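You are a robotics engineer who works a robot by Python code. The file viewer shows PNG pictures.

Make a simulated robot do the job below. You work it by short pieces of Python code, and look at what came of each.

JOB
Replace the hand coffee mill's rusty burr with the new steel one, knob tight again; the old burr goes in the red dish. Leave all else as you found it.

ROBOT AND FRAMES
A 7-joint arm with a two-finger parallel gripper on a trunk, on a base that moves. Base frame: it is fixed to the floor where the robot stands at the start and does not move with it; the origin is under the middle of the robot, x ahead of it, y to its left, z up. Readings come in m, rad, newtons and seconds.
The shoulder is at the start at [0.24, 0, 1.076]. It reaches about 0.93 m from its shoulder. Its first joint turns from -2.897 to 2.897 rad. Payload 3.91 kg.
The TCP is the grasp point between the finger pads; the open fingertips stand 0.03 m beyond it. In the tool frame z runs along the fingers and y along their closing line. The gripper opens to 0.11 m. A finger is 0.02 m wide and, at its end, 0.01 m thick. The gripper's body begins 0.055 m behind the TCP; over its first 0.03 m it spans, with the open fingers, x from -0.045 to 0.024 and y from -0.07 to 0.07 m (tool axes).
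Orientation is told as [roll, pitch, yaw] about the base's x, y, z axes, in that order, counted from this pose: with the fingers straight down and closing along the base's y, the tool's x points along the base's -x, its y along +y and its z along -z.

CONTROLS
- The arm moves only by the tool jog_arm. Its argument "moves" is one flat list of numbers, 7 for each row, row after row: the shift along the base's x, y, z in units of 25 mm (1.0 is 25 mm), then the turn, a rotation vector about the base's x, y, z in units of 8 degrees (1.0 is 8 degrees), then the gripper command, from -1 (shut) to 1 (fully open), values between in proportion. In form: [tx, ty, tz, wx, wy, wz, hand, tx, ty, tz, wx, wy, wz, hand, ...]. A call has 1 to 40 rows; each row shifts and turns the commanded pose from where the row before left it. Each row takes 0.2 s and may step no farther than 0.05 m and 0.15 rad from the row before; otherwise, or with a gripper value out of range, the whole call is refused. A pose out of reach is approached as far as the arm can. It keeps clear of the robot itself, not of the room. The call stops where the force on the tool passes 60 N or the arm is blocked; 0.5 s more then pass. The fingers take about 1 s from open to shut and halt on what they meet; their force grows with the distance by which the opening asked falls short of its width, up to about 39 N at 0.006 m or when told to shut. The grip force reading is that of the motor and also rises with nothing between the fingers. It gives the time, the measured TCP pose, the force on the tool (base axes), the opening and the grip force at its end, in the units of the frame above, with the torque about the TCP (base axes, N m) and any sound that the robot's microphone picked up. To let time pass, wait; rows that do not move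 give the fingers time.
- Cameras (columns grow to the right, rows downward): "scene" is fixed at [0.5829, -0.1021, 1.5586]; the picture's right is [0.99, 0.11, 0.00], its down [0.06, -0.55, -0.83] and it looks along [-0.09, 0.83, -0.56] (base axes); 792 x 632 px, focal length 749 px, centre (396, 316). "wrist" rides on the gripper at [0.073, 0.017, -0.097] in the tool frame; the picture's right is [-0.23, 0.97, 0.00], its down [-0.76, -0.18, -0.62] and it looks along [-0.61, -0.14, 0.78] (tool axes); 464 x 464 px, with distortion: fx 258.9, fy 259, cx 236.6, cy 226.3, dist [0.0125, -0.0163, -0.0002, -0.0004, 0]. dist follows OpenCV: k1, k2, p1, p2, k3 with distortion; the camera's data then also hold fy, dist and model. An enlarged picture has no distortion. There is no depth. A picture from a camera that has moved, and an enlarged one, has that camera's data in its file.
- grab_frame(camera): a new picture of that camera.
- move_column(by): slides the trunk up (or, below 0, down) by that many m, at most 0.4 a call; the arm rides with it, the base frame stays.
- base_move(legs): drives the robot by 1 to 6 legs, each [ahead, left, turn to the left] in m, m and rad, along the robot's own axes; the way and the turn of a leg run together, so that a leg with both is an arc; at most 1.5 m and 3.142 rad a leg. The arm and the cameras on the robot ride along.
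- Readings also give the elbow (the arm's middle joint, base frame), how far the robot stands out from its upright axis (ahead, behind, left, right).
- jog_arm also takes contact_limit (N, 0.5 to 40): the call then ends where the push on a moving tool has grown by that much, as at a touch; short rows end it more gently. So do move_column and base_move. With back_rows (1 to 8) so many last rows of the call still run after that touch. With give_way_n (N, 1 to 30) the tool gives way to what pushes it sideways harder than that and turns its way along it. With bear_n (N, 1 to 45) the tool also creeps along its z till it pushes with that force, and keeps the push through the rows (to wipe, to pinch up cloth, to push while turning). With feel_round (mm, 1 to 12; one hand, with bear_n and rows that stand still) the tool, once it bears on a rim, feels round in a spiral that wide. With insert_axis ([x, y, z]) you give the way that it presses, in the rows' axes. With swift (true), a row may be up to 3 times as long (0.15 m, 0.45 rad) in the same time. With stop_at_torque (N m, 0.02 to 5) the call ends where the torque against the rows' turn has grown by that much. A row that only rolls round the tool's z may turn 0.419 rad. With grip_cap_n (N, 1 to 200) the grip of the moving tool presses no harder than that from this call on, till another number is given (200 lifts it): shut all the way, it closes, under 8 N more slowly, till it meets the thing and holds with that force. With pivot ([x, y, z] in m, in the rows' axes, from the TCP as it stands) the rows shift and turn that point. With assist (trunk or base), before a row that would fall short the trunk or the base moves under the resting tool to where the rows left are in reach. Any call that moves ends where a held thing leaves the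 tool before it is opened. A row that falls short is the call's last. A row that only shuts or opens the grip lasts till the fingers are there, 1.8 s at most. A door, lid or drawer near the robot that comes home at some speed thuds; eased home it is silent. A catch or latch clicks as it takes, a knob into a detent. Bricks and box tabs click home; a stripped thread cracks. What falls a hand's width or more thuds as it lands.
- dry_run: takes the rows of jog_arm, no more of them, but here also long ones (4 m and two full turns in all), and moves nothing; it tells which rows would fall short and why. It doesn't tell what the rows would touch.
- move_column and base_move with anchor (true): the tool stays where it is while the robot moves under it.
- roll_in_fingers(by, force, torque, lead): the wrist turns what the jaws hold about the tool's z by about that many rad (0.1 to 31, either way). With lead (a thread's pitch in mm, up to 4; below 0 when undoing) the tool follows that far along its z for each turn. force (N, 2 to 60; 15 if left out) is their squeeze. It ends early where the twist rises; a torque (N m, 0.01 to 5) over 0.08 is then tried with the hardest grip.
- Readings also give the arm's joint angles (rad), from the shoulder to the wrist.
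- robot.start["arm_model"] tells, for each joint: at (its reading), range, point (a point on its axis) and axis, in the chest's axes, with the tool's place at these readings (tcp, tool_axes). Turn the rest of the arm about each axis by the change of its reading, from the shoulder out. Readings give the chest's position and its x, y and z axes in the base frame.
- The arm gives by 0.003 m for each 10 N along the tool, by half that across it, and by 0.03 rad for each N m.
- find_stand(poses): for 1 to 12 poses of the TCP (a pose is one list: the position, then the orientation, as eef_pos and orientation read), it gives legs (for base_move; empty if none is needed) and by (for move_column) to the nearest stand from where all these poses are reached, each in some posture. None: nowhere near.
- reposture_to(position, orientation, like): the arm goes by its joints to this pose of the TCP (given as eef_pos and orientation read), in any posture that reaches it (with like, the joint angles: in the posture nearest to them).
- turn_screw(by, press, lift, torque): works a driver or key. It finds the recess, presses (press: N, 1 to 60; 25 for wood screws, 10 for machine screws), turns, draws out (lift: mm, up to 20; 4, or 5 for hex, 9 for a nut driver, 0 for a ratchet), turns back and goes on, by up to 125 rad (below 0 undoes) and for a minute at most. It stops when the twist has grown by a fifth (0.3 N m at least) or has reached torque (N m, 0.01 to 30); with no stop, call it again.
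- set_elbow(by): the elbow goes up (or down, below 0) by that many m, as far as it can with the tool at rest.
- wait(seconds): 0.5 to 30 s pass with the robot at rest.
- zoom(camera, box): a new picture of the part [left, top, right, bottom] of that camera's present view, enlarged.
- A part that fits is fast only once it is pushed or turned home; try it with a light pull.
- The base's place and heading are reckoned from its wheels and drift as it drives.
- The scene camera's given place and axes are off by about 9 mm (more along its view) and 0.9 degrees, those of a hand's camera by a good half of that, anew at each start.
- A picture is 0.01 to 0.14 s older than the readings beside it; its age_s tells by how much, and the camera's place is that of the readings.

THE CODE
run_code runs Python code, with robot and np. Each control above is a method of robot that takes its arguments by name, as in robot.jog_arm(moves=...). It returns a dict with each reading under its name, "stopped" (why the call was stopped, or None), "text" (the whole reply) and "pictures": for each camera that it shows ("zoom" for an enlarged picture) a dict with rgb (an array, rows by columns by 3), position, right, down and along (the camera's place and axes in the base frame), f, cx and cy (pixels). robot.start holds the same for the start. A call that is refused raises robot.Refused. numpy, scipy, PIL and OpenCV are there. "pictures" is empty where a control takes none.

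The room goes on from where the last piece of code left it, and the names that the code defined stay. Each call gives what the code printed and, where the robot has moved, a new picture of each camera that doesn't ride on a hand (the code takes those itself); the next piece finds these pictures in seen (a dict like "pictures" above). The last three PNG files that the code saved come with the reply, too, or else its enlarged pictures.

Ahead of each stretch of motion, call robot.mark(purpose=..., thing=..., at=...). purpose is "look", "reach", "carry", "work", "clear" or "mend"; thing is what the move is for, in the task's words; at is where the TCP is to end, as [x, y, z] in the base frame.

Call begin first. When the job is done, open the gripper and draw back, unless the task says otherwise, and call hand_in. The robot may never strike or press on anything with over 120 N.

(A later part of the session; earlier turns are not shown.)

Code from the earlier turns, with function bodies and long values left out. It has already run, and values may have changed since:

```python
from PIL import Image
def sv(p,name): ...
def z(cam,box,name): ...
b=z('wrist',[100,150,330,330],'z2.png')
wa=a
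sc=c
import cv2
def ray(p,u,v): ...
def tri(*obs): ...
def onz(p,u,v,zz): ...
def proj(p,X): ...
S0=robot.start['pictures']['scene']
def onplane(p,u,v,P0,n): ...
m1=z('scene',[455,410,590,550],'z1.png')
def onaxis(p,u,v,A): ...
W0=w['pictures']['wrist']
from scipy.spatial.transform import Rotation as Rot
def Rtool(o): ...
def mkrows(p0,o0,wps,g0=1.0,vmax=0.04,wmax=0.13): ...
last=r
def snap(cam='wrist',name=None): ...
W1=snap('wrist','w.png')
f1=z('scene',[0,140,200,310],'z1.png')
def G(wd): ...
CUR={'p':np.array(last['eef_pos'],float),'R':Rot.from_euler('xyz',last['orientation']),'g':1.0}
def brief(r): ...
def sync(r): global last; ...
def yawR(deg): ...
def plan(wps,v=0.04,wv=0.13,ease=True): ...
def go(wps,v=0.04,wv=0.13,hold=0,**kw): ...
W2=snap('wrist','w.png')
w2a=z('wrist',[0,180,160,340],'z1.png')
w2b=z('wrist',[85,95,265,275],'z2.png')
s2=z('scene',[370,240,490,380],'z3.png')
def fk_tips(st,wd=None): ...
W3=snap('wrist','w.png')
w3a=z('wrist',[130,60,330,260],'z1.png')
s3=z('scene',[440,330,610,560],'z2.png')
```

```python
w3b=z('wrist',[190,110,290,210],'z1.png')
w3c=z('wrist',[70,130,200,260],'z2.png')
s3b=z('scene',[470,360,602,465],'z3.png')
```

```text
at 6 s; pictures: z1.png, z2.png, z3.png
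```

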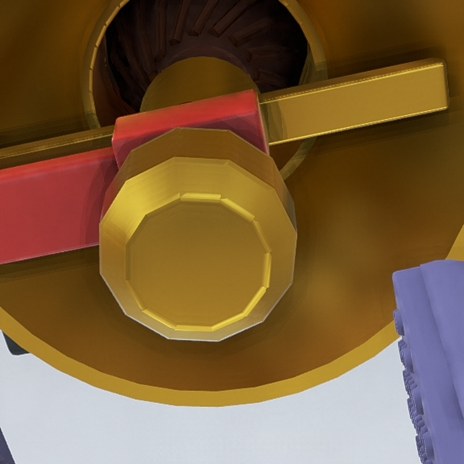

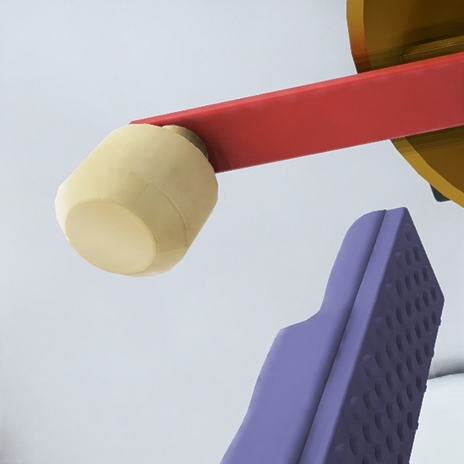

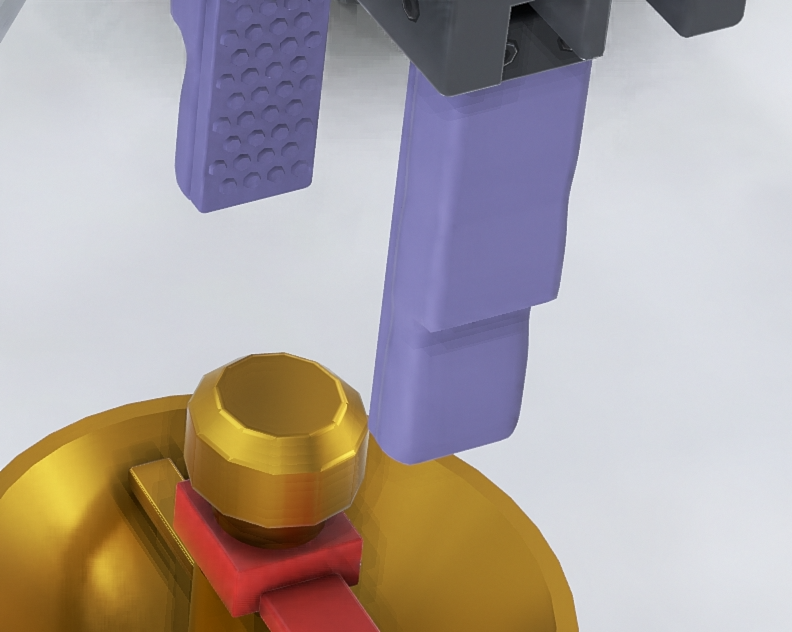

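```python
w3d=z('wrist',[135,0,315,180],'z1.png')
w3e=z('wrist',[260,155,337,232],'z2.png')
w3f=z('wrist',[135,175,212,252],'z3.png')
for p in (w3b,w3c,w3d,w3e,w3f): print(p['f'],p['cx'],p['cy'],p['position'],p['along'])
print(W3['position'],W3['along'])
```

```text
1202.1 216.2 539.1 [0.5581 0.4178 1.2343] [ 0.6045  0.1371 -0.7847]
926.0 594.2 343.6 [0.5581 0.4178 1.2343] [ 0.6045  0.1371 -0.7847]
666.1 261.5 582.6 [0.5581 0.4178 1.2343] [ 0.6045  0.1371 -0.7847]
1562.2 -141.2 429.3 [0.5581 0.4178 1.2343] [ 0.6045  0.1371 -0.7847]
1562.2 612.0 308.9 [0.5581 0.4178 1.2343] [ 0.6045  0.1371 -0.7847]
[0.5581 0.4178 1.2343] [ 0.6045  0.1371 -0.7847]
at 6 s; pictures: z1.png, z2.png, z3.png
```

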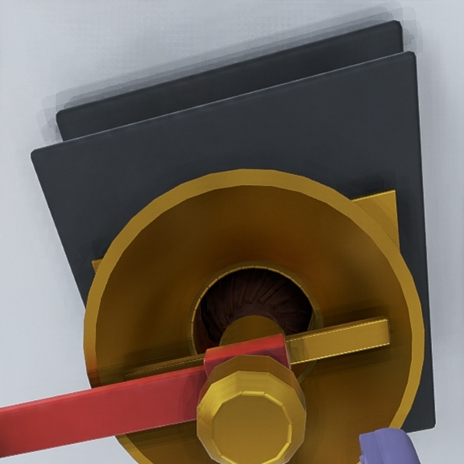

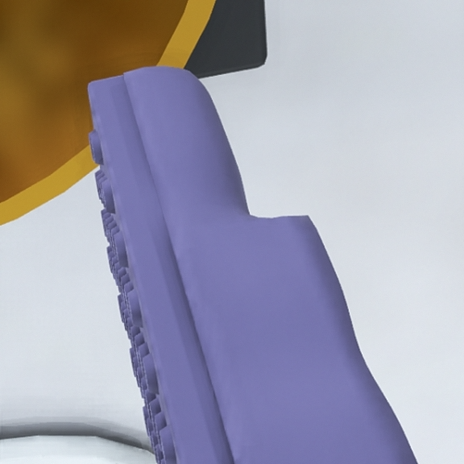

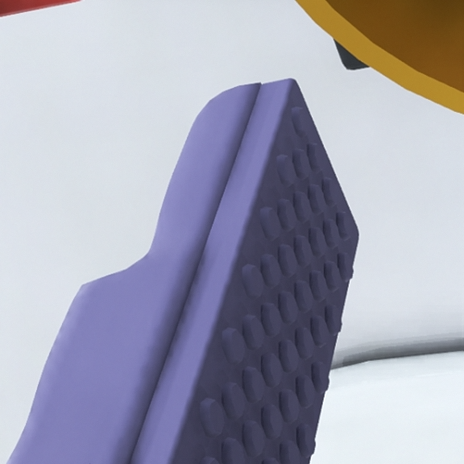

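```python
from scipy.optimize import least_squares
W0['state']=robot.start
for p in (wa,b): p['state']=robot.start
for p in (w2a,w2b,s2): p['state']=W2['state']
for p in (w3a,w3b,w3c,w3d,w3e,w3f,s3,s3b): p['state']=W3['state']
f1['state']=W1['state']
for p in (W0,W1,W2,W3,wa,b,w2a,w2b,w3a,w3b,w3c,w3d,w3e,w3f): p['cam']='w'
for p in (S0,sc,m1,f1,s2,s3,s3b): p['cam']='s'
def camR(p): return np.column_stack([p['right'],p['down'],p['along']])
def corr(p,c,dp=None):
    """c: 6-vector (rot, trans) in the camera's own axes"""
    q=dict(p); U,_,Vt=np.linalg.svd(camR(p)); R=U@Vt
    pos=np.array(p['position'])+R@c[3:6]; R=R@Rot.from_rotvec(c[:3]).as_matrix()
    if dp is not None:
        t=np.array(p['state']['eef_pos']); D=Rot.from_rotvec(dp[:3]).as_matrix()
        pos=t+D@(pos-t)+dp[3:]; R=D@R
    q['position']=pos; q['right'],q['down'],q['along']=R.T
    return q
# finger observations: (pic, kind, sx, sy, u, v)
FO=[(w3e,'t',1,1,88,82),(w3f,'t',1,-1,295,78),(w3f,'t',-1,-1,359,232),(w3e,'s',1,1,308,215),(w3f,'s',1,-1,83,284),
    (w2b,'t',1,-1,218,247),(w2b,'t',-1,-1,247,312),(w2b,'s',1,-1,122,337),
    (wa,'t',1,1,137,114),(wa,'t',-1,1,139,190),(wa,'s',1,1,257,164),(b,'t',1,-1,78,147),(b,'t',-1,-1,104,196),
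    (s3b,'t',1,1,201,212),(s3b,'t',-1,1,311,186),(s3b,'s',1,-1,430,331),(s3b,'s',-1,-1,556,298),(s3b,'t',1,-1,370,432),
    (s2,'t',1,1,226,361),(s2,'s',-1,-1,428,457),
    (f1,'t',1,1,459,399),(f1,'s',1,-1,245,521),(f1,'s',-1,-1,322,524)]
PO={'knob':[(w3b,198,262),(s3b,281,393),(m1,368,71)],
    'handle':[(w3c,111,237),(w2b,40,441),(m1,589,348)],
    'pl-+':[(w3d,394,190),(w2b,351,174),(m1,128,272)],
    'pl--':[(w3d,92,260),(w2b,153,236),(m1,327,615)],
    'br-':[(w3b,443,61),(s3b,130,466),(w2b,339,277)],
    'br+':[(w3b,447,108),(s3b,170,459),(w2b,345,293)],
    'hub-+':[(w3b,256,92),(s3b,178,482)],
    'top-+':[(w3d,415,53),(w2b,345,92),(sc,164,119)],
    'top--':[(w3d,32,151),(w2b,103,175),(sc,326,420)],
    'top++':[(w3d,435,428),(w2b,423,307)],
    'base-+':[(w3d,400,21),(w2b,363,24),(sc,132,267)],
    'labBL':[(w2b,303,87),(sc,205,278)],'labBR':[(w2b,178,130),(sc,293,451)]}
RIM=[(w3d,[(84,345),(100,268),(160,198),(250,169),(345,197),(405,263),(424,345),(407,420)]),(w3b,[(200,406),(60,371),(340,380)]),
     (m1,[(120,215),(160,122),(290,71),(500,110),(594,260),(560,352),(390,404),(250,380),(160,310)]),
     (w2b,[(141,300),(250,215),(369,305),(300,394),(170,240),(335,250)])]
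LEVEL=[('pl-+','pl--'),('top-+','top--'),('top-+','top++'),('br-','br+'),('labBL','labBR')]
def bundle(verbose=True):
    names=list(PO); states=[]
    def sid(p):
        for i,s in enumerate(states):
            if s is p['state']: return i
        states.append(p['state']); return len(states)-1
    for o in FO: sid(o[0])
    for n in names:
        for o in PO[n]:
            if o[0]['cam']=='w': sid(o[0])
    ns=len(states)
    x0=np.r_[np.zeros(12),[0.009,0.0,0.03,0.011,0.014,0.012],[1.03,0.053],np.zeros(6*ns),np.concatenate([tri(*PO[n])[0] for n in names])]
    def un(x): return x[:6],x[6:12],x[12:18],x[18:20],x[20:20+6*ns].reshape(-1,6),dict(zip(names,x[20+6*ns:].reshape(-1,3)))
    def res(x,show=False):
        cw,cs,fg,rim,dp,P=un(x); out=[]; cache={}
        def C(p):
            if id(p) not in cache: cache[id(p)]=corr(p,cw,dp[sid(p)]) if p['cam']=='w' else corr(p,cs)
            return cache[id(p)]
        def sig(p): return max(1.2,p['f']/(700 if p['cam']=='w' else 2200))
        for p,k,sx,sy,u,v in FO:
            st=p['state']; d=dp[sid(p)]; a,bb,c=fg[:3] if k=='t' else fg[3:]
            X=np.array(st['eef_pos'])+d[3:]+Rot.from_rotvec(d[:3]).as_matrix()@Rtool(st['orientation'])@np.array([sx*a,sy*(st['grip_width']/2+bb),c])
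            e=(proj(C(p),X)-[u,v]); out+=list(e/sig(p))
            if show: print('F',p['cam'],k,sx,sy,e.round(1))
        for n in names:
            es=[proj(C(p),P[n])-[u,v] for p,u,v in PO[n]]
            for e,o in zip(es,PO[n]): out+=list(e/sig(o[0])/(1.5 if n[:3] in('top','bas') else 1))
            if show: print(n,P[n],np.round(es,1).tolist())
        for p,pts in RIM:
            es=[(np.linalg.norm((onz(C(p),u,v,rim[0])-P['knob'])[:2])-rim[1])/0.0005 for u,v in pts]; out+=es
            if show: print('rim',np.round(es,1))
        for a,bb in LEVEL: out.append((P[a][2]-P[bb][2])/0.0003)
        out+=list(cw[:3]/0.007)+list(cw[3:]/0.004)+list(cs[:3]/0.012)+list(cs[3:]/0.009)
        out+=[(fg[0]-0.0095)/0.001,fg[1]/0.001,(fg[2]-0.03)/0.001]
        out+=list((dp[:,:3]/0.002).ravel())+list((dp[:,3:]/0.0006).ravel())
        return np.array(out)
    s=least_squares(res,x0,loss='soft_l1',f_scale=2,x_scale=0.001)
    cw,cs,fg,rim,dp,P=un(s.x)
    if verbose:
        res(s.x,True); cov=np.linalg.inv(s.jac.T@s.jac); sd=np.sqrt(np.diag(cov))
        print('cw',cw,sd[:6]);print('cs',cs,sd[6:12]);print('fg',fg,'rim',rim);print(dp);print('knob sd',sd[20+6*ns:23+6*ns],'cost',s.cost)
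    return cw,cs,fg,rim,P
CW,CS,FG,RIMP,P=bundle()
```

```text
F w t 1 1 [-1.2  6.4]
F w t 1 -1 [-1.7  2.9]
F w t -1 -1 [-1.6  7. ]
F w s 1 1 [-2.2  5.1]
F w s 1 -1 [-1.3  2.4]
F w t 1 -1 [-0.1 -3. ]
F w t -1 -1 [ 0.8 -1.1]
F w s 1 -1 [ 0.2 -5.3]
F w t 1 1 [ 2.4 -2.8]
F w t -1 1 [ 1.1 -5.8]
F w s 1 1 [ 0.5 -6.3]
F w t 1 -1 [ 0.9 -4.4]
F w t -1 -1 [ 2.3 -2.8]
F s t 1 1 [3.6 0.7]
F s t -1 1 [ 4.3 -1.8]
F s s 1 -1 [-0.1  0.5]
F s s -1 -1 [ 3.  -1.4]
F s t 1 -1 [ 0.6 -3.4]
F s t 1 1 [-0.7  1.5]
F s s -1 -1 [-1. -0.]
F s t 1 1 [ 0.6 -0.6]
F s s 1 -1 [1.2 0.3]
F s s -1 -1 [-1.9  0.2]
knob [0.6236 0.4334 1.0876] [[1.8, 3.6], [-0.6, 2.6], [2.0, 0.2]]
handle [0.6606 0.3535 1.094 ] [[0.0, 0.2], [0.4, 1.5], [-1.0, 0.8]]
pl-+ [0.5761 0.4688 0.9904] [[0.8, 0.2], [-0.8, -0.7], [0.5, 0.4]]
pl-- [0.6199 0.3745 0.9903] [[-0.5, 0.5], [-0.1, -1.3], [0.2, -0.6]]
br- [0.6027 0.4684 1.0387] [[0.1, 0.9], [-2.1, 1.5], [0.4, 0.7]]
br+ [0.6097 0.4714 1.0386] [[-0.9, 0.6], [-0.2, -1.4], [0.2, -1.4]]
hub-+ [0.6071 0.4377 1.064 ] [[0.0, 3.7], [-14.1, 1.6]]
top-+ [0.5414 0.4633 0.9841] [[-0.3, -0.5], [-0.1, 0.7], [0.1, -0.6]]
top-- [0.5935 0.3522 0.9842] [[0.1, 1.6], [0.4, -0.2], [-1.6, 0.8]]
top++ [0.653  0.5155 0.9841] [[-0.5, -1.0], [0.8, 1.4]]
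base-+ [0.5305 0.4677 0.9083] [[0.8, 0.3], [-0.8, 0.8], [-0.7, 0.4]]
labBL [0.5563 0.4404 0.9376] [[-0.9, -0.2], [0.2, -0.7]]
labBR [0.586  0.3768 0.9377] [[0.6, -0.9], [0.4, 0.3]]
rim [ 0.  -0.4 -0.3  0.2 -0.3 -0.4 -0.3  1.2]
rim [-0.7 -0.1  1.3]
rim [-0.1  1.7 -0.9  1.4 -0.4  4.   0.2  1.9 -0.9]
rim [-0.4 -0.7  0.5 -0.8 -2.1 -1.1]
cw [ 0.0038  0.003  -0.0005  0.0028 -0.0005 -0.0074] [0.0032 0.0032 0.0023 0.0005 0.0008 0.001 ]
cs [ 0.0026 -0.0035  0.0199 -0.0072 -0.0039  0.004 ] [0.0034 0.0029 0.0019 0.0022 0.0027 0.002 ]
fg [0.0097 0.0008 0.0303 0.0104 0.0142 0.0005] rim [1.0439 0.05  ]
[[ 0.0004 -0.0032  0.0001  0.0005  0.0001 -0.0004]
 [-0.0011  0.0036 -0.0009 -0.0004 -0.0001  0.0004]
 [-0.     -0.      0.     -0.      0.      0.    ]
 [-0.0005  0.0002  0.0007 -0.0001 -0.     -0.    ]]
knob sd [0.0006 0.0006 0.0012] cost 101.53307946154196
at 6 s; pictures: none, as the robot has not moved
```

```python
for Wk in (W0,W1,W2,W3):
    st=Wk['state']; Rt=Rtool(st['orientation'])
    print(Rt.T@(Wk['position']-np.array(st['eef_pos'])), (Rt.T@camR(Wk)).T.ravel())
rr=robot.grab_frame(camera='wrist'); print(rr.keys(), rr['pictures']['wrist']['position'])
print(robot.start['pictures'].keys(), last.keys())
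```

```text
[ 0.0728  0.0158 -0.098 ] [-0.2271  0.9739  0.0005 -0.7609 -0.1771 -0.6243 -0.6079 -0.1421  0.7813]
[ 0.073   0.0168 -0.0982] [-0.2276  0.9738  0.0001 -0.7619 -0.1781 -0.6227 -0.6063 -0.1418  0.7825]
[ 0.073   0.0162 -0.0981] [-0.2258  0.9742 -0.0001 -0.762  -0.1767 -0.6231 -0.607  -0.1406  0.7822]
[ 0.0738  0.0165 -0.0973] [-0.2245  0.9745  0.     -0.7615 -0.1754 -0.624  -0.6079 -0.1402  0.7815]
dict_keys(['stopped', 'text', 'taken', 'pictures']) [0.5581 0.4178 1.2343]
dict_keys(['scene', 'wrist']) dict_keys(['stopped', 'text', 'clock', 'eef_pos', 'orientation', 'force', 'torque', 'grip_width', 'finger_force', 'joint angles', 'elbow', "joints allow a turn about the tool's z of", 'trunk travel left (down, up)', 'robot x, y, heading', 'stands out', 'chest position', 'chest axes', 'pictures'])
at 6 s; pictures: none, as the robot has not moved
```

```python
MT=np.array([0.0731,0.0166,-0.0976])
def orth(M):
    U,_,Vt=np.linalg.svd(M); return U@Vt
MR=orth(sum(Rtool(Wk['state']['orientation']).T@camR(Wk) for Wk in (W0,W1,W2,W3)))
def toolpose(Wk,st):
    Rc=orth(camR(Wk))@MR.T; R=orth(Rc+Rtool(st['orientation']))
    pc=np.array(Wk['position'])-Rc@MT
    return 0.5*(pc+np.array(st['eef_pos'])),R
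for Wk in (W0,W1,W2,W3):
    Wk['state']['T']=toolpose(Wk,Wk['state'])
def corr(p,c,dp=None):
    q=dict(p)
    if p['cam']=='w':
        t,Rt=p['state']['T']
        if dp is not None: t=t+dp[3:]; Rt=Rot.from_rotvec(dp[:3]).as_matrix()@Rt
        pos=t+Rt@MT; R=Rt@MR
    else: R=orth(camR(p)); pos=np.array(p['position'])
    pos=pos+R@c[3:6]; R=R@Rot.from_rotvec(c[:3]).as_matrix()
    q['position']=pos; q['right'],q['down'],q['along']=R.T
    return q
del PO['hub-+']
def bundle(verbose=True,extra=None):
    names=list(PO); states=[]
    def sid(p):
        for i,s in enumerate(states):
            if s is p['state']: return i
        states.append(p['state']); return len(states)-1
    for o in FO: sid(o[0])
    for n in names:
        for o in PO[n]:
            if o[0]['cam']=='w': sid(o[0])
    for p,_ in RIM:
        if p['cam']=='w': sid(p)
    ns=len(states)
    x0=np.r_[np.zeros(12),[0.009,0.0,0.03,0.011,0.014,0.001],[1.04,0.05],np.zeros(6*ns),np.concatenate([tri(*PO[n])[0] for n in names])]
    def un(x): return x[:6],x[6:12],x[12:18],x[18:20],x[20:20+6*ns].reshape(-1,6),dict(zip(names,x[20+6*ns:].reshape(-1,3)))
    def res(x,show=False):
        cw,cs,fg,rim,dp,P=un(x); out=[]; cache={}
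        def C(p):
            if id(p) not in cache: cache[id(p)]=corr(p,cw,dp[sid(p)]) if p['cam']=='w' else corr(p,cs)
            return cache[id(p)]
        def sig(p): return max(1.2,p['f']/(700 if p['cam']=='w' else 2200))
        for p,k,sx,sy,u,v in FO:
            st=p['state']; d=dp[sid(p)]; a,bb,c=fg[:3] if k=='t' else fg[3:]
            X=st['T'][0]+d[3:]+Rot.from_rotvec(d[:3]).as_matrix()@st['T'][1]@np.array([sx*a,sy*(st['grip_width']/2+bb),c])
            e=(proj(C(p),X)-[u,v]); out+=list(e/sig(p))
            if show: print('F',p['cam'],k,sx,sy,e.round(1))
        for n in names:
            es=[proj(C(p),P[n])-[u,v] for p,u,v in PO[n]]
            for e,o in zip(es,PO[n]): out+=list(e/sig(o[0])/(1.5 if n[:3] in('top','bas') else 1))
            if show: print(n,P[n],np.round(es,1).tolist())
        for p,pts in RIM:
            es=[(np.linalg.norm((onz(C(p),u,v,rim[0])-P['knob'])[:2])-rim[1])/0.0007 for u,v in pts]; out+=es
            if show: print('rim',np.round(es,1))
        for a,bb in LEVEL: out.append((P[a][2]-P[bb][2])/0.0003)
        out+=list(cw[:3]/0.007)+list(cw[3:]/0.004)+list(cs[:3]/0.012)+list(cs[3:]/0.009)
        out+=[(fg[0]-0.0095)/0.001,fg[1]/0.001,(fg[2]-0.03)/0.001]
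        out+=list((dp[:,:3]/0.0015).ravel())+list((dp[:,3:]/0.0005).ravel())
        if extra: out+=extra(P)
        return np.array(out)
    s=least_squares(res,x0,loss='soft_l1',f_scale=2,x_scale=0.001)
    cw,cs,fg,rim,dp,P=un(s.x)
    cov=np.linalg.inv(s.jac.T@s.jac); sd=np.sqrt(np.diag(cov))
    if verbose: res(s.x,True)
    print('cw',cw,sd[:6]);print('cs',cs,sd[6:12]);print('fg',fg,'rim',rim);print(dp);print('knob',P['knob'],'sd',sd[20+6*ns:23+6*ns],'cost',s.cost)
    return cw,cs,fg,rim,P
CW,CS,FG,RIMP,P=bundle()
print(W3['state']['T'])
```

```text
F w t 1 1 [1.7 0.8]
F w t 1 -1 [-0.1 -0.8]
F w t -1 -1 [0.2 1.8]
F w s 1 1 [0.3 0.5]
F w s 1 -1 [-0.8  0.4]
F w t 1 -1 [-0.3 -0.3]
F w t -1 -1 [0.6 0.7]
F w s 1 -1 [-0.6 -1.1]
F w t 1 1 [0.9 1.1]
F w t -1 1 [-0.  -2.9]
F w s 1 1 [-1.3 -0.7]
F w t 1 -1 [-0.5 -1.3]
F w t -1 -1 [ 0.8 -0.4]
F s t 1 1 [1.6 1.3]
F s t -1 1 [ 0.9 -0.9]
F s s 1 -1 [-0.1  0.2]
F s s -1 -1 [ 1.3 -1.2]
F s t 1 -1 [-0.2 -2.1]
F s t 1 1 [0.1 1.8]
F s s -1 -1 [-0.3 -0.7]
F s t 1 1 [ 0.5 -0.5]
F s s 1 -1 [1.2 0.2]
F s s -1 -1 [-2.8  0. ]
knob [0.6233 0.4328 1.0883] [[0.7, 2.6], [-1.0, 2.3], [1.6, 0.0]]
handle [0.6602 0.353  1.0947] [[-0.1, 0.0], [0.7, 1.6], [-0.9, 0.8]]
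pl-+ [0.576  0.4679 0.9914] [[0.9, 0.1], [-0.8, -0.5], [0.6, 0.4]]
pl-- [0.6196 0.3737 0.9913] [[-0.5, 0.8], [-0.1, -1.4], [-0.1, -0.5]]
br- [0.6026 0.4677 1.0394] [[0.2, 0.5], [-1.9, 1.6], [0.4, 1.2]]
br+ [0.6096 0.4707 1.0394] [[-0.8, 0.4], [-0.0, -1.2], [0.2, -0.9]]
top-+ [0.5414 0.4626 0.9851] [[-0.3, -0.7], [-0.0, 0.7], [0.4, -0.7]]
top-- [0.5931 0.3516 0.9851] [[0.1, 2.0], [0.3, -0.4], [-1.8, 0.8]]
top++ [0.6528 0.5141 0.9851] [[-0.4, -1.0], [0.6, 1.4]]
base-+ [0.5306 0.4667 0.9098] [[0.8, 0.4], [-0.8, 0.4], [-0.6, 0.3]]
labBL [0.5563 0.4395 0.9388] [[-1.0, -0.4], [0.3, -0.8]]
labBR [0.5858 0.376  0.9389] [[0.5, -1.1], [0.5, 0.3]]
rim [ 0.1 -0.3 -0.4 -0.1 -0.4 -0.4 -0.4  0.7]
rim [-0.5  0.1  0.9]
rim [-0.2  1.2 -0.6  1.2 -0.1  3.   0.2  1.3 -0.7]
rim [-0.2 -0.3  0.3 -0.6 -1.5 -0.6]
cw [ 0.0031 -0.0027 -0.0007  0.0034 -0.0007 -0.0073] [0.0028 0.0029 0.0016 0.0005 0.0007 0.0009]
cs [ 0.0024 -0.0018  0.0206 -0.0085 -0.0043  0.0041] [0.0034 0.0026 0.0017 0.002  0.0026 0.0018]
fg [0.0096 0.0009 0.0303 0.0103 0.0142 0.0002] rim [1.0446 0.0499]
[[ 0.0004 -0.0006  0.0002  0.0003 -0.0001 -0.0002]
 [-0.0003  0.0014 -0.0002 -0.0005  0.      0.0003]
 [ 0.      0.      0.     -0.     -0.      0.    ]
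 [-0.0001  0.0001  0.0005  0.0002  0.     -0.0001]]
knob [0.6233 0.4328 1.0883] sd [0.0005 0.0005 0.0012] cost 36.19165497259028
(array([0.6309, 0.4348, 1.1365]), array([[-0.8979, -0.4403, -0.0038],
       [-0.4402,  0.8979, -0.0052],
       [ 0.0057, -0.003 , -1.    ]]))
at 6 s; pictures: none, as the robot has not moved
```

```python
def C(p): return corr(p,CW if p['cam']=='w' else CS)
AX=np.array([0.6232,0.4328,0.985]); MY=24.9
th=np.radians(MY); ex=np.array([np.cos(th),np.sin(th),0]); ey=np.array([-np.sin(th),np.cos(th),0]); ez=np.array([0,0,1.])
def loc(X): d=np.array(X)-AX; return np.array([d@ex,d@ey,X[2]])
def glob(a,b_,zz): return np.array([*(AX+a*ex+b_*ey)[:2],zz])
for zz in (1.082,1.084):
  V=np.array([onz(C(w3b),*q,zz) for q in [(172,156),(226,158),(273,187),(297,234),(291,286),(262,324),(216,342),(166,339),(122,312),(100,263),(102,214),(129,174)]])
  c=V.mean(0); print(zz,c,np.linalg.norm(V-c,axis=1).mean(),np.degrees(np.arctan2((V-c)[:,1],(V-c)[:,0]))%30)
def oncyl(p,u,v,r,A=None):
    A=AX if A is None else A
    o,d=ray(p,u,v); a=d[:2]@d[:2]; oc=(o-A)[:2]; bq=2*oc@d[:2]; cq=oc@oc-r*r; D=bq*bq-4*a*cq
    return o+d*(-bq-np.sqrt(max(D,0)))/(2*a)
print('shoulder',oncyl(C(s3b),273,476,0.0142),'widebot',oncyl(C(s3b),270,528,0.0142),'stem bot',oncyl(C(s3b),272,549,0.0085))
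print('hub top corners')
for zz in (1.061,1.062,1.063): print(zz,[loc(onz(C(s3b),*q,zz)) for q in [(178,482),(241,573),(361,537)]],[loc(onz(C(w3b),*q,zz)) for q in [(258,103),(113,138)]])
print('hub bottom',loc(onplane(C(s3b),238,616,glob(0,-0.011,0),ey)),loc(onplane(C(s3b),358,582,glob(0,-0.011,0),ey)),'arm top',loc(onplane(C(s3b),261,594,glob(0,-0.011,0),ey)),loc(onplane(C(s3b),338,574,glob(0,-0.011,0),ey)))
print('hopper hub bottom',oncyl(C(m1),345,304,0.0105), 'left edge',onaxis(C(m1),301,270,AX)[0]-AX)
print('handle',loc(P['handle']))
def draw(p,curves,name,scale=1):
    im=np.ascontiguousarray(p['rgb'].copy()); q=C(p)
    if scale!=1: im=cv2.resize(im,None,fx=scale,fy=scale,interpolation=cv2.INTER_CUBIC)
    for cv_ in curves:
        pts=np.array([proj(q,X) for X in cv_])*scale
        cv2.polylines(im,[np.round(pts*16).astype(np.int32)],False,(0,255,0),1,cv2.LINE_AA,4)
    Image.fromarray(im).save(name)
def circ(c,r,n=48): return [np.array(c)+r*np.array([np.cos(t),np.sin(t),0]) for t in np.linspace(0,2*np.pi,n)]
def rect(a0,a1,b0,b1,zz): return [glob(a0,b0,zz),glob(a1,b0,zz),glob(a1,b1,zz),glob(a0,b1,zz),glob(a0,b0,zz)]
cs_=[circ(glob(0,0,1.083),0.0142),circ(glob(0,0,1.071),0.0142),rect(-.0105,.0105,-.0105,.0105,1.062),rect(-.0105,.0105,-.0105,.0105,1.052),circ(glob(0,0,1.0446),0.05),circ(glob(0,0,1.031),0.0105),circ(glob(0,0,1.018),0.0225)]
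draw(m1,cs_,'z1.png'); draw(w3a,cs_,'z2.png',1.5)
```

```text
1.082 [0.6241 0.4327 1.082 ] 0.01426822348611037 [25.8725 26.027  24.916  23.7633 21.8087 22.9638 23.8587 24.4355 23.7839
 20.3378 19.9516 21.7717]
1.084 [0.6232 0.4325 1.084 ] 0.014087283053332728 [25.8725 26.027  24.916  23.7633 21.8087 22.9638 23.8587 24.4355 23.7839
 20.3378 19.9516 21.7717]
shoulder [0.6221 0.4186 1.0846] widebot [0.6224 0.4186 1.0738] stem bot [0.6235 0.4243 1.0641]
hub top corners
1.061 [array([-0.0089,  0.0138,  1.061 ]), array([-0.0086, -0.0082,  1.061 ]), array([ 0.0127, -0.0074,  1.061 ])] [array([-0.0109,  0.0109,  1.061 ]), array([-0.0102, -0.0113,  1.061 ])]
1.062 [array([-0.0094,  0.0129,  1.062 ]), array([-0.0091, -0.0091,  1.062 ]), array([ 0.0121, -0.0083,  1.062 ])] [array([-0.0112,  0.011 ,  1.062 ]), array([-0.0105, -0.0111,  1.062 ])]
1.063 [array([-0.0099,  0.0119,  1.063 ]), array([-0.0096, -0.01  ,  1.063 ]), array([ 0.0115, -0.0092,  1.063 ])] [array([-0.0115,  0.011 ,  1.063 ]), array([-0.0109, -0.011 ,  1.063 ])]
hub bottom [-0.0101 -0.011   1.0549] [ 0.0108 -0.011   1.0552] arm top [-0.0063 -0.011   1.0584] [ 0.007  -0.011   1.0582]
hopper hub bottom [0.6218 0.4224 1.0318] left edge [-0.0104  0.0008  0.0448]
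handle [-0.0001 -0.088   1.0947]
at 6 s; pictures: z1.png, z2.png
```

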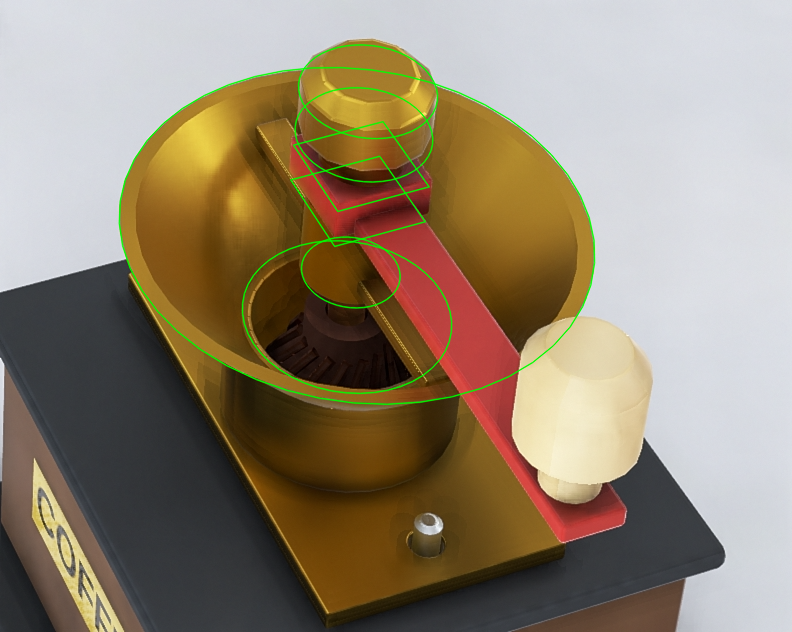

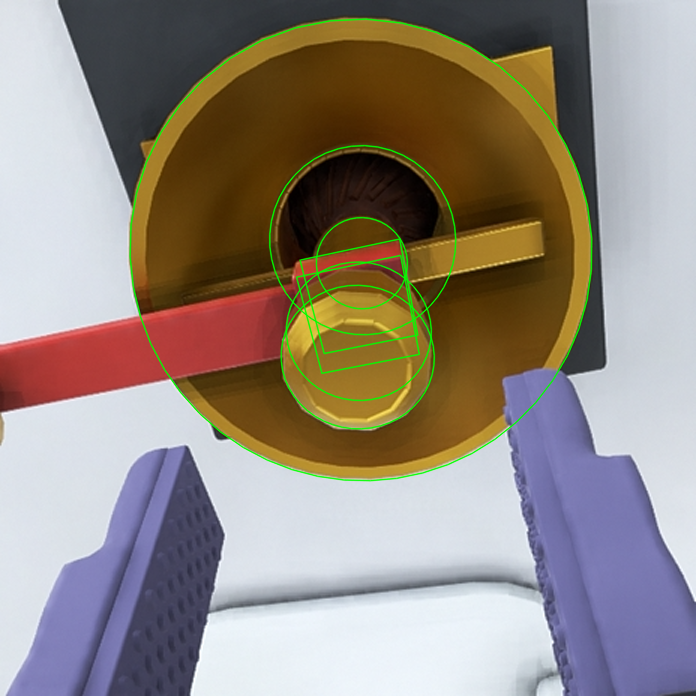

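```python
def look(name=None):
    Wk=snap('wrist',name); st=dict(last); st['T']=toolpose(Wk,st); Wk['state']=st; Wk['cam']='w'
    global ST; ST=st
    CUR['p']=st['T'][0].copy(); CUR['R']=Rot.from_matrix(st['T'][1]@np.diag([-1.,1,-1]))
    print('  pose',CUR['p'],np.degrees(CUR['R'].as_euler('xyz')),'cam-vs-eef',(2*(st['T'][0]-np.array(st['eef_pos']))*1000).round(1))
    return Wk
def zz_(cam,box,name):
    p=z(cam,box,name); p['state']=ST; p['cam']=cam[0]; return p
_=look()
r=go([((0.6232,0.4328,1.118),yawR(9),G(0.04),0.02),((0.6232,0.4328,1.097),yawR(9),G(0.04),0.012)],hold=1)
W4=look()
w4=zz_('wrist',[180,150,290,260],'z1.png'); s4=zz_('scene',[460,370,592,475],'z2.png')
draw(w4,[circ(glob(0,0,1.0845),0.014),circ(glob(0,0,1.074),0.014),circ(glob(0,0,1.0446),0.05)],'z1.png',1.5)
```

```text
pose [0.6309 0.4348 1.1365] [-0.1734  0.3277 26.1201] cam-vs-eef [-0.5 -0.3 -0.2]
{'clock': 8.0, 'stopped': None, 'eef_pos': [0.6211, 0.4349, 1.0953], 'orientation': [-0.004, -0.004, 0.157], 'force': [-0.2, -0.2, -0.3], 'torque': [0.01, -0.01, -0.03], 'grip_width': 0.0402, 'finger_force': 0.1, 'joint angles': [0.522, 1.871, -1.276, 1.569, 1.876, -1.852, 0.979]}
  > joints allow a turn about the tool's z of: [2.094, -4.014]
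  err mm [-2.1  2.1 -1.7] deg [-0.1905 -0.2622 -0.005 ]
  pose [0.6219 0.4336 1.0962] [-0.2872 -0.2943  8.9587] cam-vs-eef [ 1.6 -2.6  1.8]
at 8 s; pictures: scene, z2.png, z1.png
```

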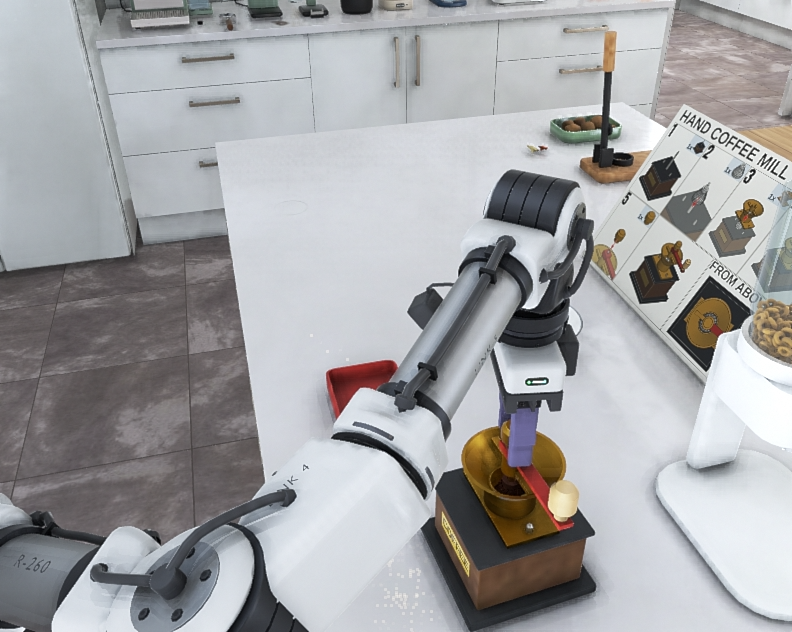

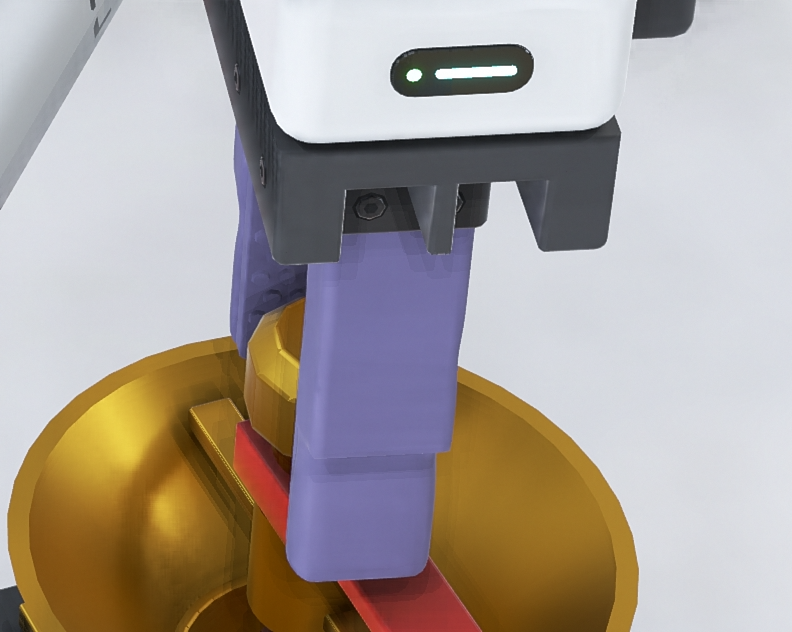

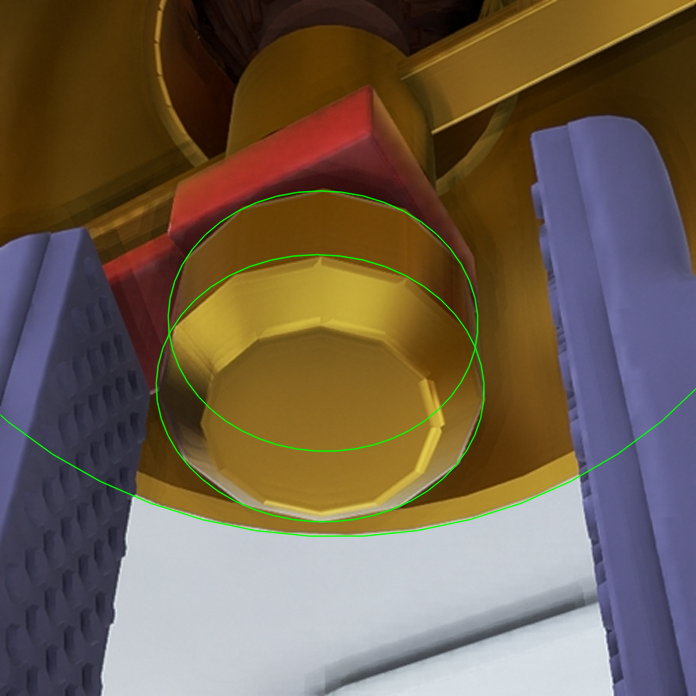

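```python
r=go([((0.6232,0.4328,1.0965),yawR(9),G(0.032))],hold=1)
r=go([(CUR['p'],None,-1)],hold=3,grip_cap_n=15)
W5=look()
w5=zz_('wrist',[180,150,290,260],'z1.png')
draw(w5,[circ(glob(0,0,1.0845),0.014),circ(glob(0,0,1.074),0.014),circ(glob(0,0,1.0446),0.05)],'z1.png',1.5)
print(r['text'])
```

```text
{'clock': 8.6, 'stopped': None, 'eef_pos': [0.6239, 0.4329, 1.0965], 'orientation': [0.005, 0.003, 0.158], 'force': [-0.4, -0.2, -0.2], 'torque': [0.03, -0.03, -0.02], 'grip_width': 0.032, 'finger_force': 0.0, 'joint angles': [0.522, 1.866, -1.274, 1.557, 1.88, -1.855, 0.972]}
  > joints allow a turn about the tool's z of: [2.094, -4.014]
  err mm [0.7 0.1 0. ] deg [0.256  0.2147 0.0523]
{'clock': 10.0, 'stopped': None, 'eef_pos': [0.6239, 0.4332, 1.0965], 'orientation': [0.005, 0.003, 0.158], 'force': [0.6, 1.2, -0.7], 'torque': [0.0, -0.02, -0.01], 'grip_width': 0.0271, 'finger_force': 11.9, 'joint angles': [0.52, 1.866, -1.274, 1.557, 1.88, -1.855, 0.972]}
  > mean force: [-0.06, 0.35, 0.0]
  > joints allow a turn about the tool's z of: [2.094, -4.014]
  err mm [0.  0.3 0. ] deg [0. 0. 0.]
  pose [0.6242 0.4331 1.0964] [0.3537 0.1781 8.9705] cam-vs-eef [ 0.6 -0.1 -0.2]
clock: 10.0
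eef_pos: [0.6239, 0.4332, 1.0965]
orientation: [0.005, 0.003, 0.158]
force: [0.6, 1.2, -0.7]
mean force: [-0.06, 0.35, 0.0]
torque: [0.0, -0.02, -0.01]
grip_width: 0.0271
finger_force: 11.9
joint angles: [0.52, 1.866, -1.274, 1.557, 1.88, -1.855, 0.972]
elbow: [0.4467, 0.136, 1.1874]
joints allow a turn about the tool's z of: [2.094, -4.014]
trunk travel left (down, up): [-0.591, 0.092]
robot x, y, heading: [-0.107, 0.2813, -0.001]
stands out: [0.779, 0.34, 0.34, 0.34]
chest position: [0.0342, 0.2763, 1.0735]
chest axes: [[1.0, 0.002, 0.0], [-0.002, 1.0, 0.0], [0.0, 0.0, 1.0]]
at 10 s; pictures: scene, z1.png
```

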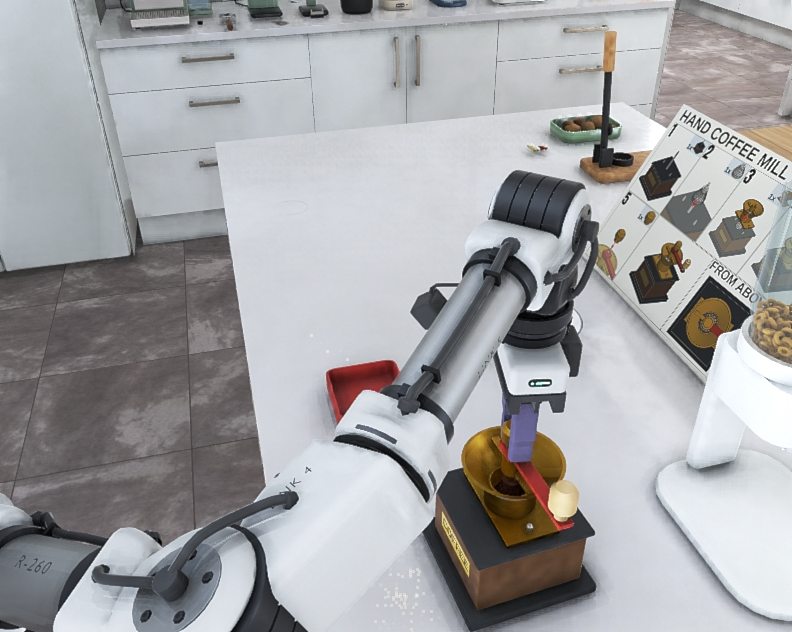

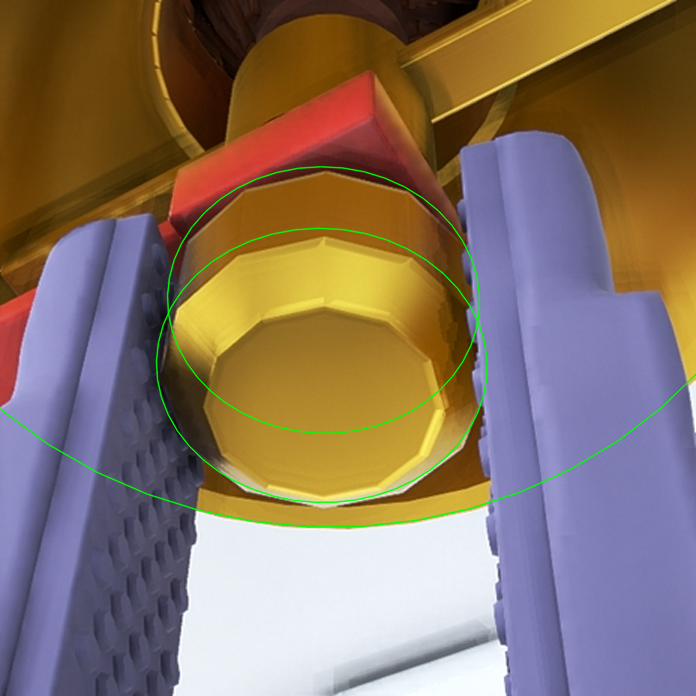

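```python
robot.mark(purpose='work',thing='knob: unscrew it',at=[0.6232,0.4328,1.102])
ref_s=zz_('scene',[410,400,620,630],'z1.png')
def roll(deg,n,dz=0,**kw):
    Rt=CUR['R'].as_matrix(); ax=Rt@np.array([0,0,1.])
    row=list(ax*dz/n/0.025)+list(ax*deg/n/8)+[CUR['g']]
    r=robot.jog_arm(moves=[float(x) for x in row*n],**kw); sync(r); brief(r); return r
r=robot.jog_arm(moves=[0,0,0,0,0,0,-1]*2+[0,0,0,0,0,0.25,-1]*2,grip_cap_n=200,stop_at_torque=1.0); sync(r); brief(r)
r=roll(11,3,stop_at_torque=1.0)
_=look()
s=zz_('scene',[410,400,620,630],'z2.png')
```

```text
{'clock': 11.1, 'stopped': None, 'eef_pos': [0.6239, 0.4332, 1.0965], 'orientation': [0.005, 0.004, 0.22], 'force': [-1.6, 3.4, -0.6], 'torque': [0.0, -0.02, -0.09], 'grip_width': 0.0267, 'finger_force': 36.9, 'joint angles': [0.518, 1.859, -1.267, 1.557, 1.874, -1.862, 0.909]}
  > joints allow a turn about the tool's z of: [2.094, -3.84]
{'clock': 12.0, 'stopped': None, 'eef_pos': [0.6238, 0.4333, 1.0965], 'orientation': [0.005, 0.001, 0.419], 'force': [-2.6, 2.0, -0.1], 'torque': [0.03, 0.18, -0.06], 'grip_width': 0.0267, 'finger_force': 37.2, 'joint angles': [0.531, 1.894, -1.302, 1.56, 1.906, -1.826, 0.702]}
  > joints allow a turn about the tool's z of: [2.443, -3.665]
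  pose [0.6242 0.4334 1.0965] [ 0.3375  0.0055 23.9972] cam-vs-eef [0.7 0.2 0. ]
at 12 s; pictures: scene, z1.png, z2.png
```

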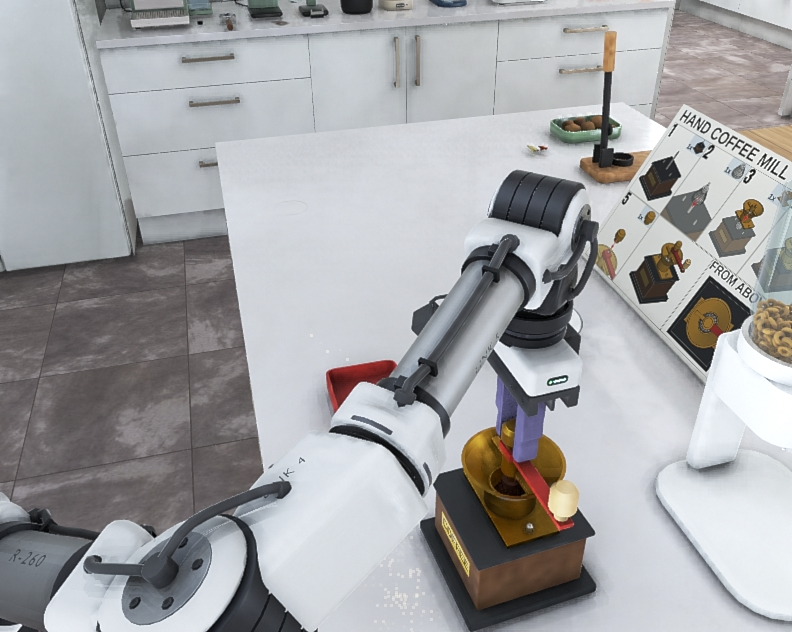

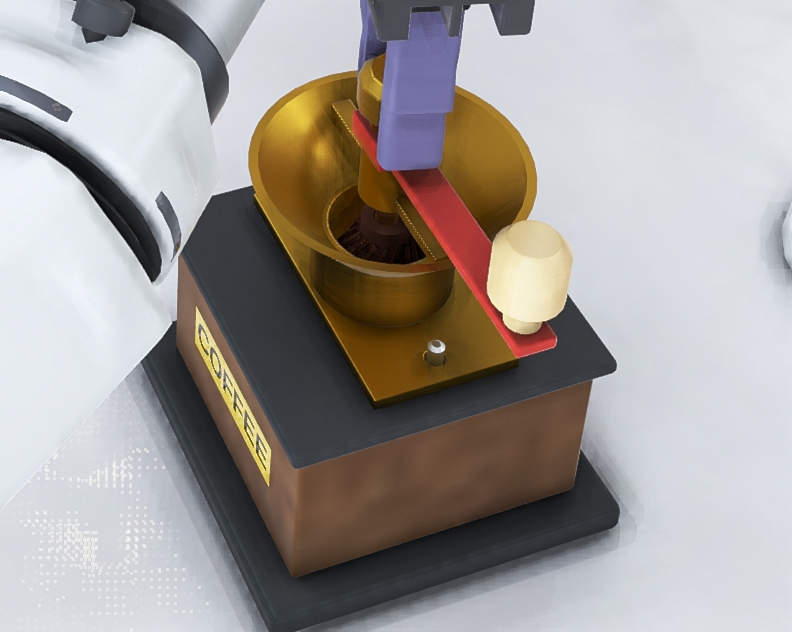

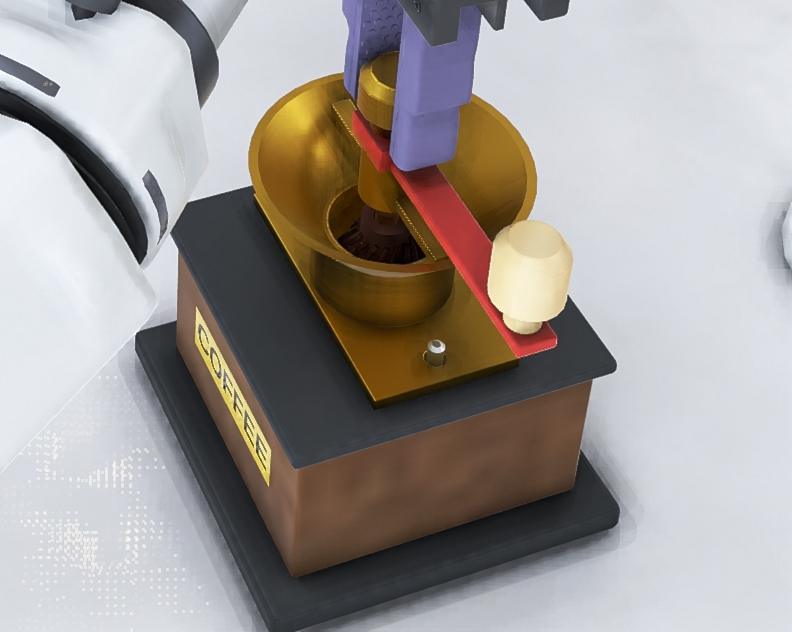

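```python
r=robot.roll_in_fingers(by=-6.0,force=15,torque=0.3,lead=-1.5); sync(r); brief(r)
W6=look()
w6=zz_('wrist',[180,150,290,260],'z1.png'); s6=zz_('scene',[460,370,592,475],'z2.png')
```

```text
{'clock': 33.7, 'stopped': None, 'eef_pos': [0.6221, 0.4331, 1.0984], 'orientation': [-0.003, -0.004, -3.005], 'force': [-0.7, 0.1, -0.6], 'torque': [-0.01, -0.01, 0.03], 'grip_width': 0.0421, 'finger_force': 0.0, 'joint angles': [0.463, 1.723, -1.127, 1.56, 1.738, -2.012, -2.105]}
  > mean force: [0.42, -0.05, 0.1]
  > fingers rolled: -6.004
  > strokes: 3
  pose [0.6216 0.4316 1.0975] [  -0.095    -0.2518 -172.1874] cam-vs-eef [-0.9 -2.9 -1.7]
at 34 s; pictures: scene, z1.png, z2.png
```

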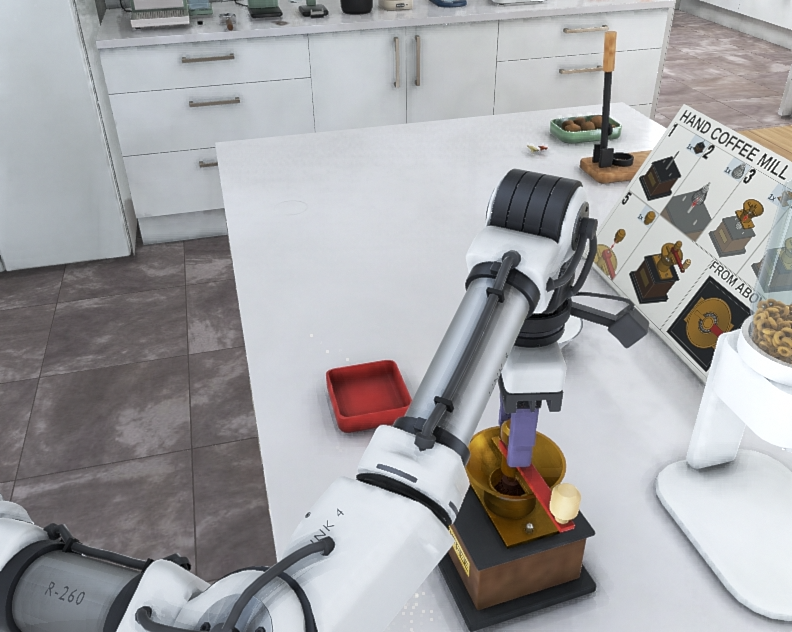

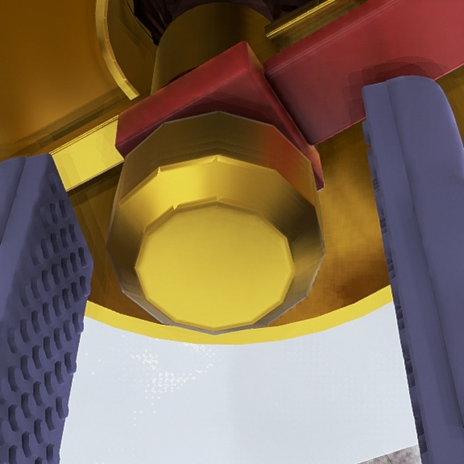

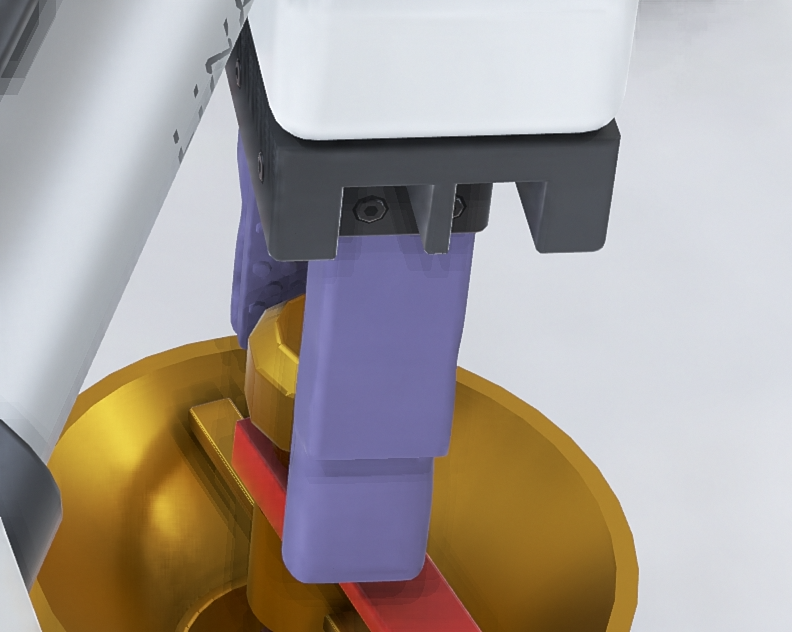

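```python
w6b=zz_('wrist',[110,20,370,280],'z3.png')
r=robot.roll_in_fingers(by=-25.0,force=15,lead=-1.25); sync(r); brief(r)
W7=look('w.png')
w7=zz_('wrist',[180,150,290,260],'z1.png'); s7=zz_('scene',[460,370,592,475],'z2.png')
```

```text
{'clock': 102.8, 'stopped': None, 'eef_pos': [0.6226, 0.4326, 1.1004], 'orientation': [0.01, -0.004, -2.474], 'force': [-0.2, 0.2, -0.5], 'torque': [-0.02, -0.05, 0.0], 'grip_width': 0.0421, 'finger_force': 0.1, 'joint angles': [0.466, 1.756, -1.145, 1.55, 1.756, -2.0, -2.646]}
  > mean force: [-0.01, -0.03, -0.12]
  > fingers rolled: -16.232
  > strokes: 6
  pose [0.623  0.4325 1.1   ] [   0.5908   -0.1571 -141.7547] cam-vs-eef [ 0.8 -0.2 -0.8]
at 103 s; pictures: scene, w.png, z1.png, z2.png
```

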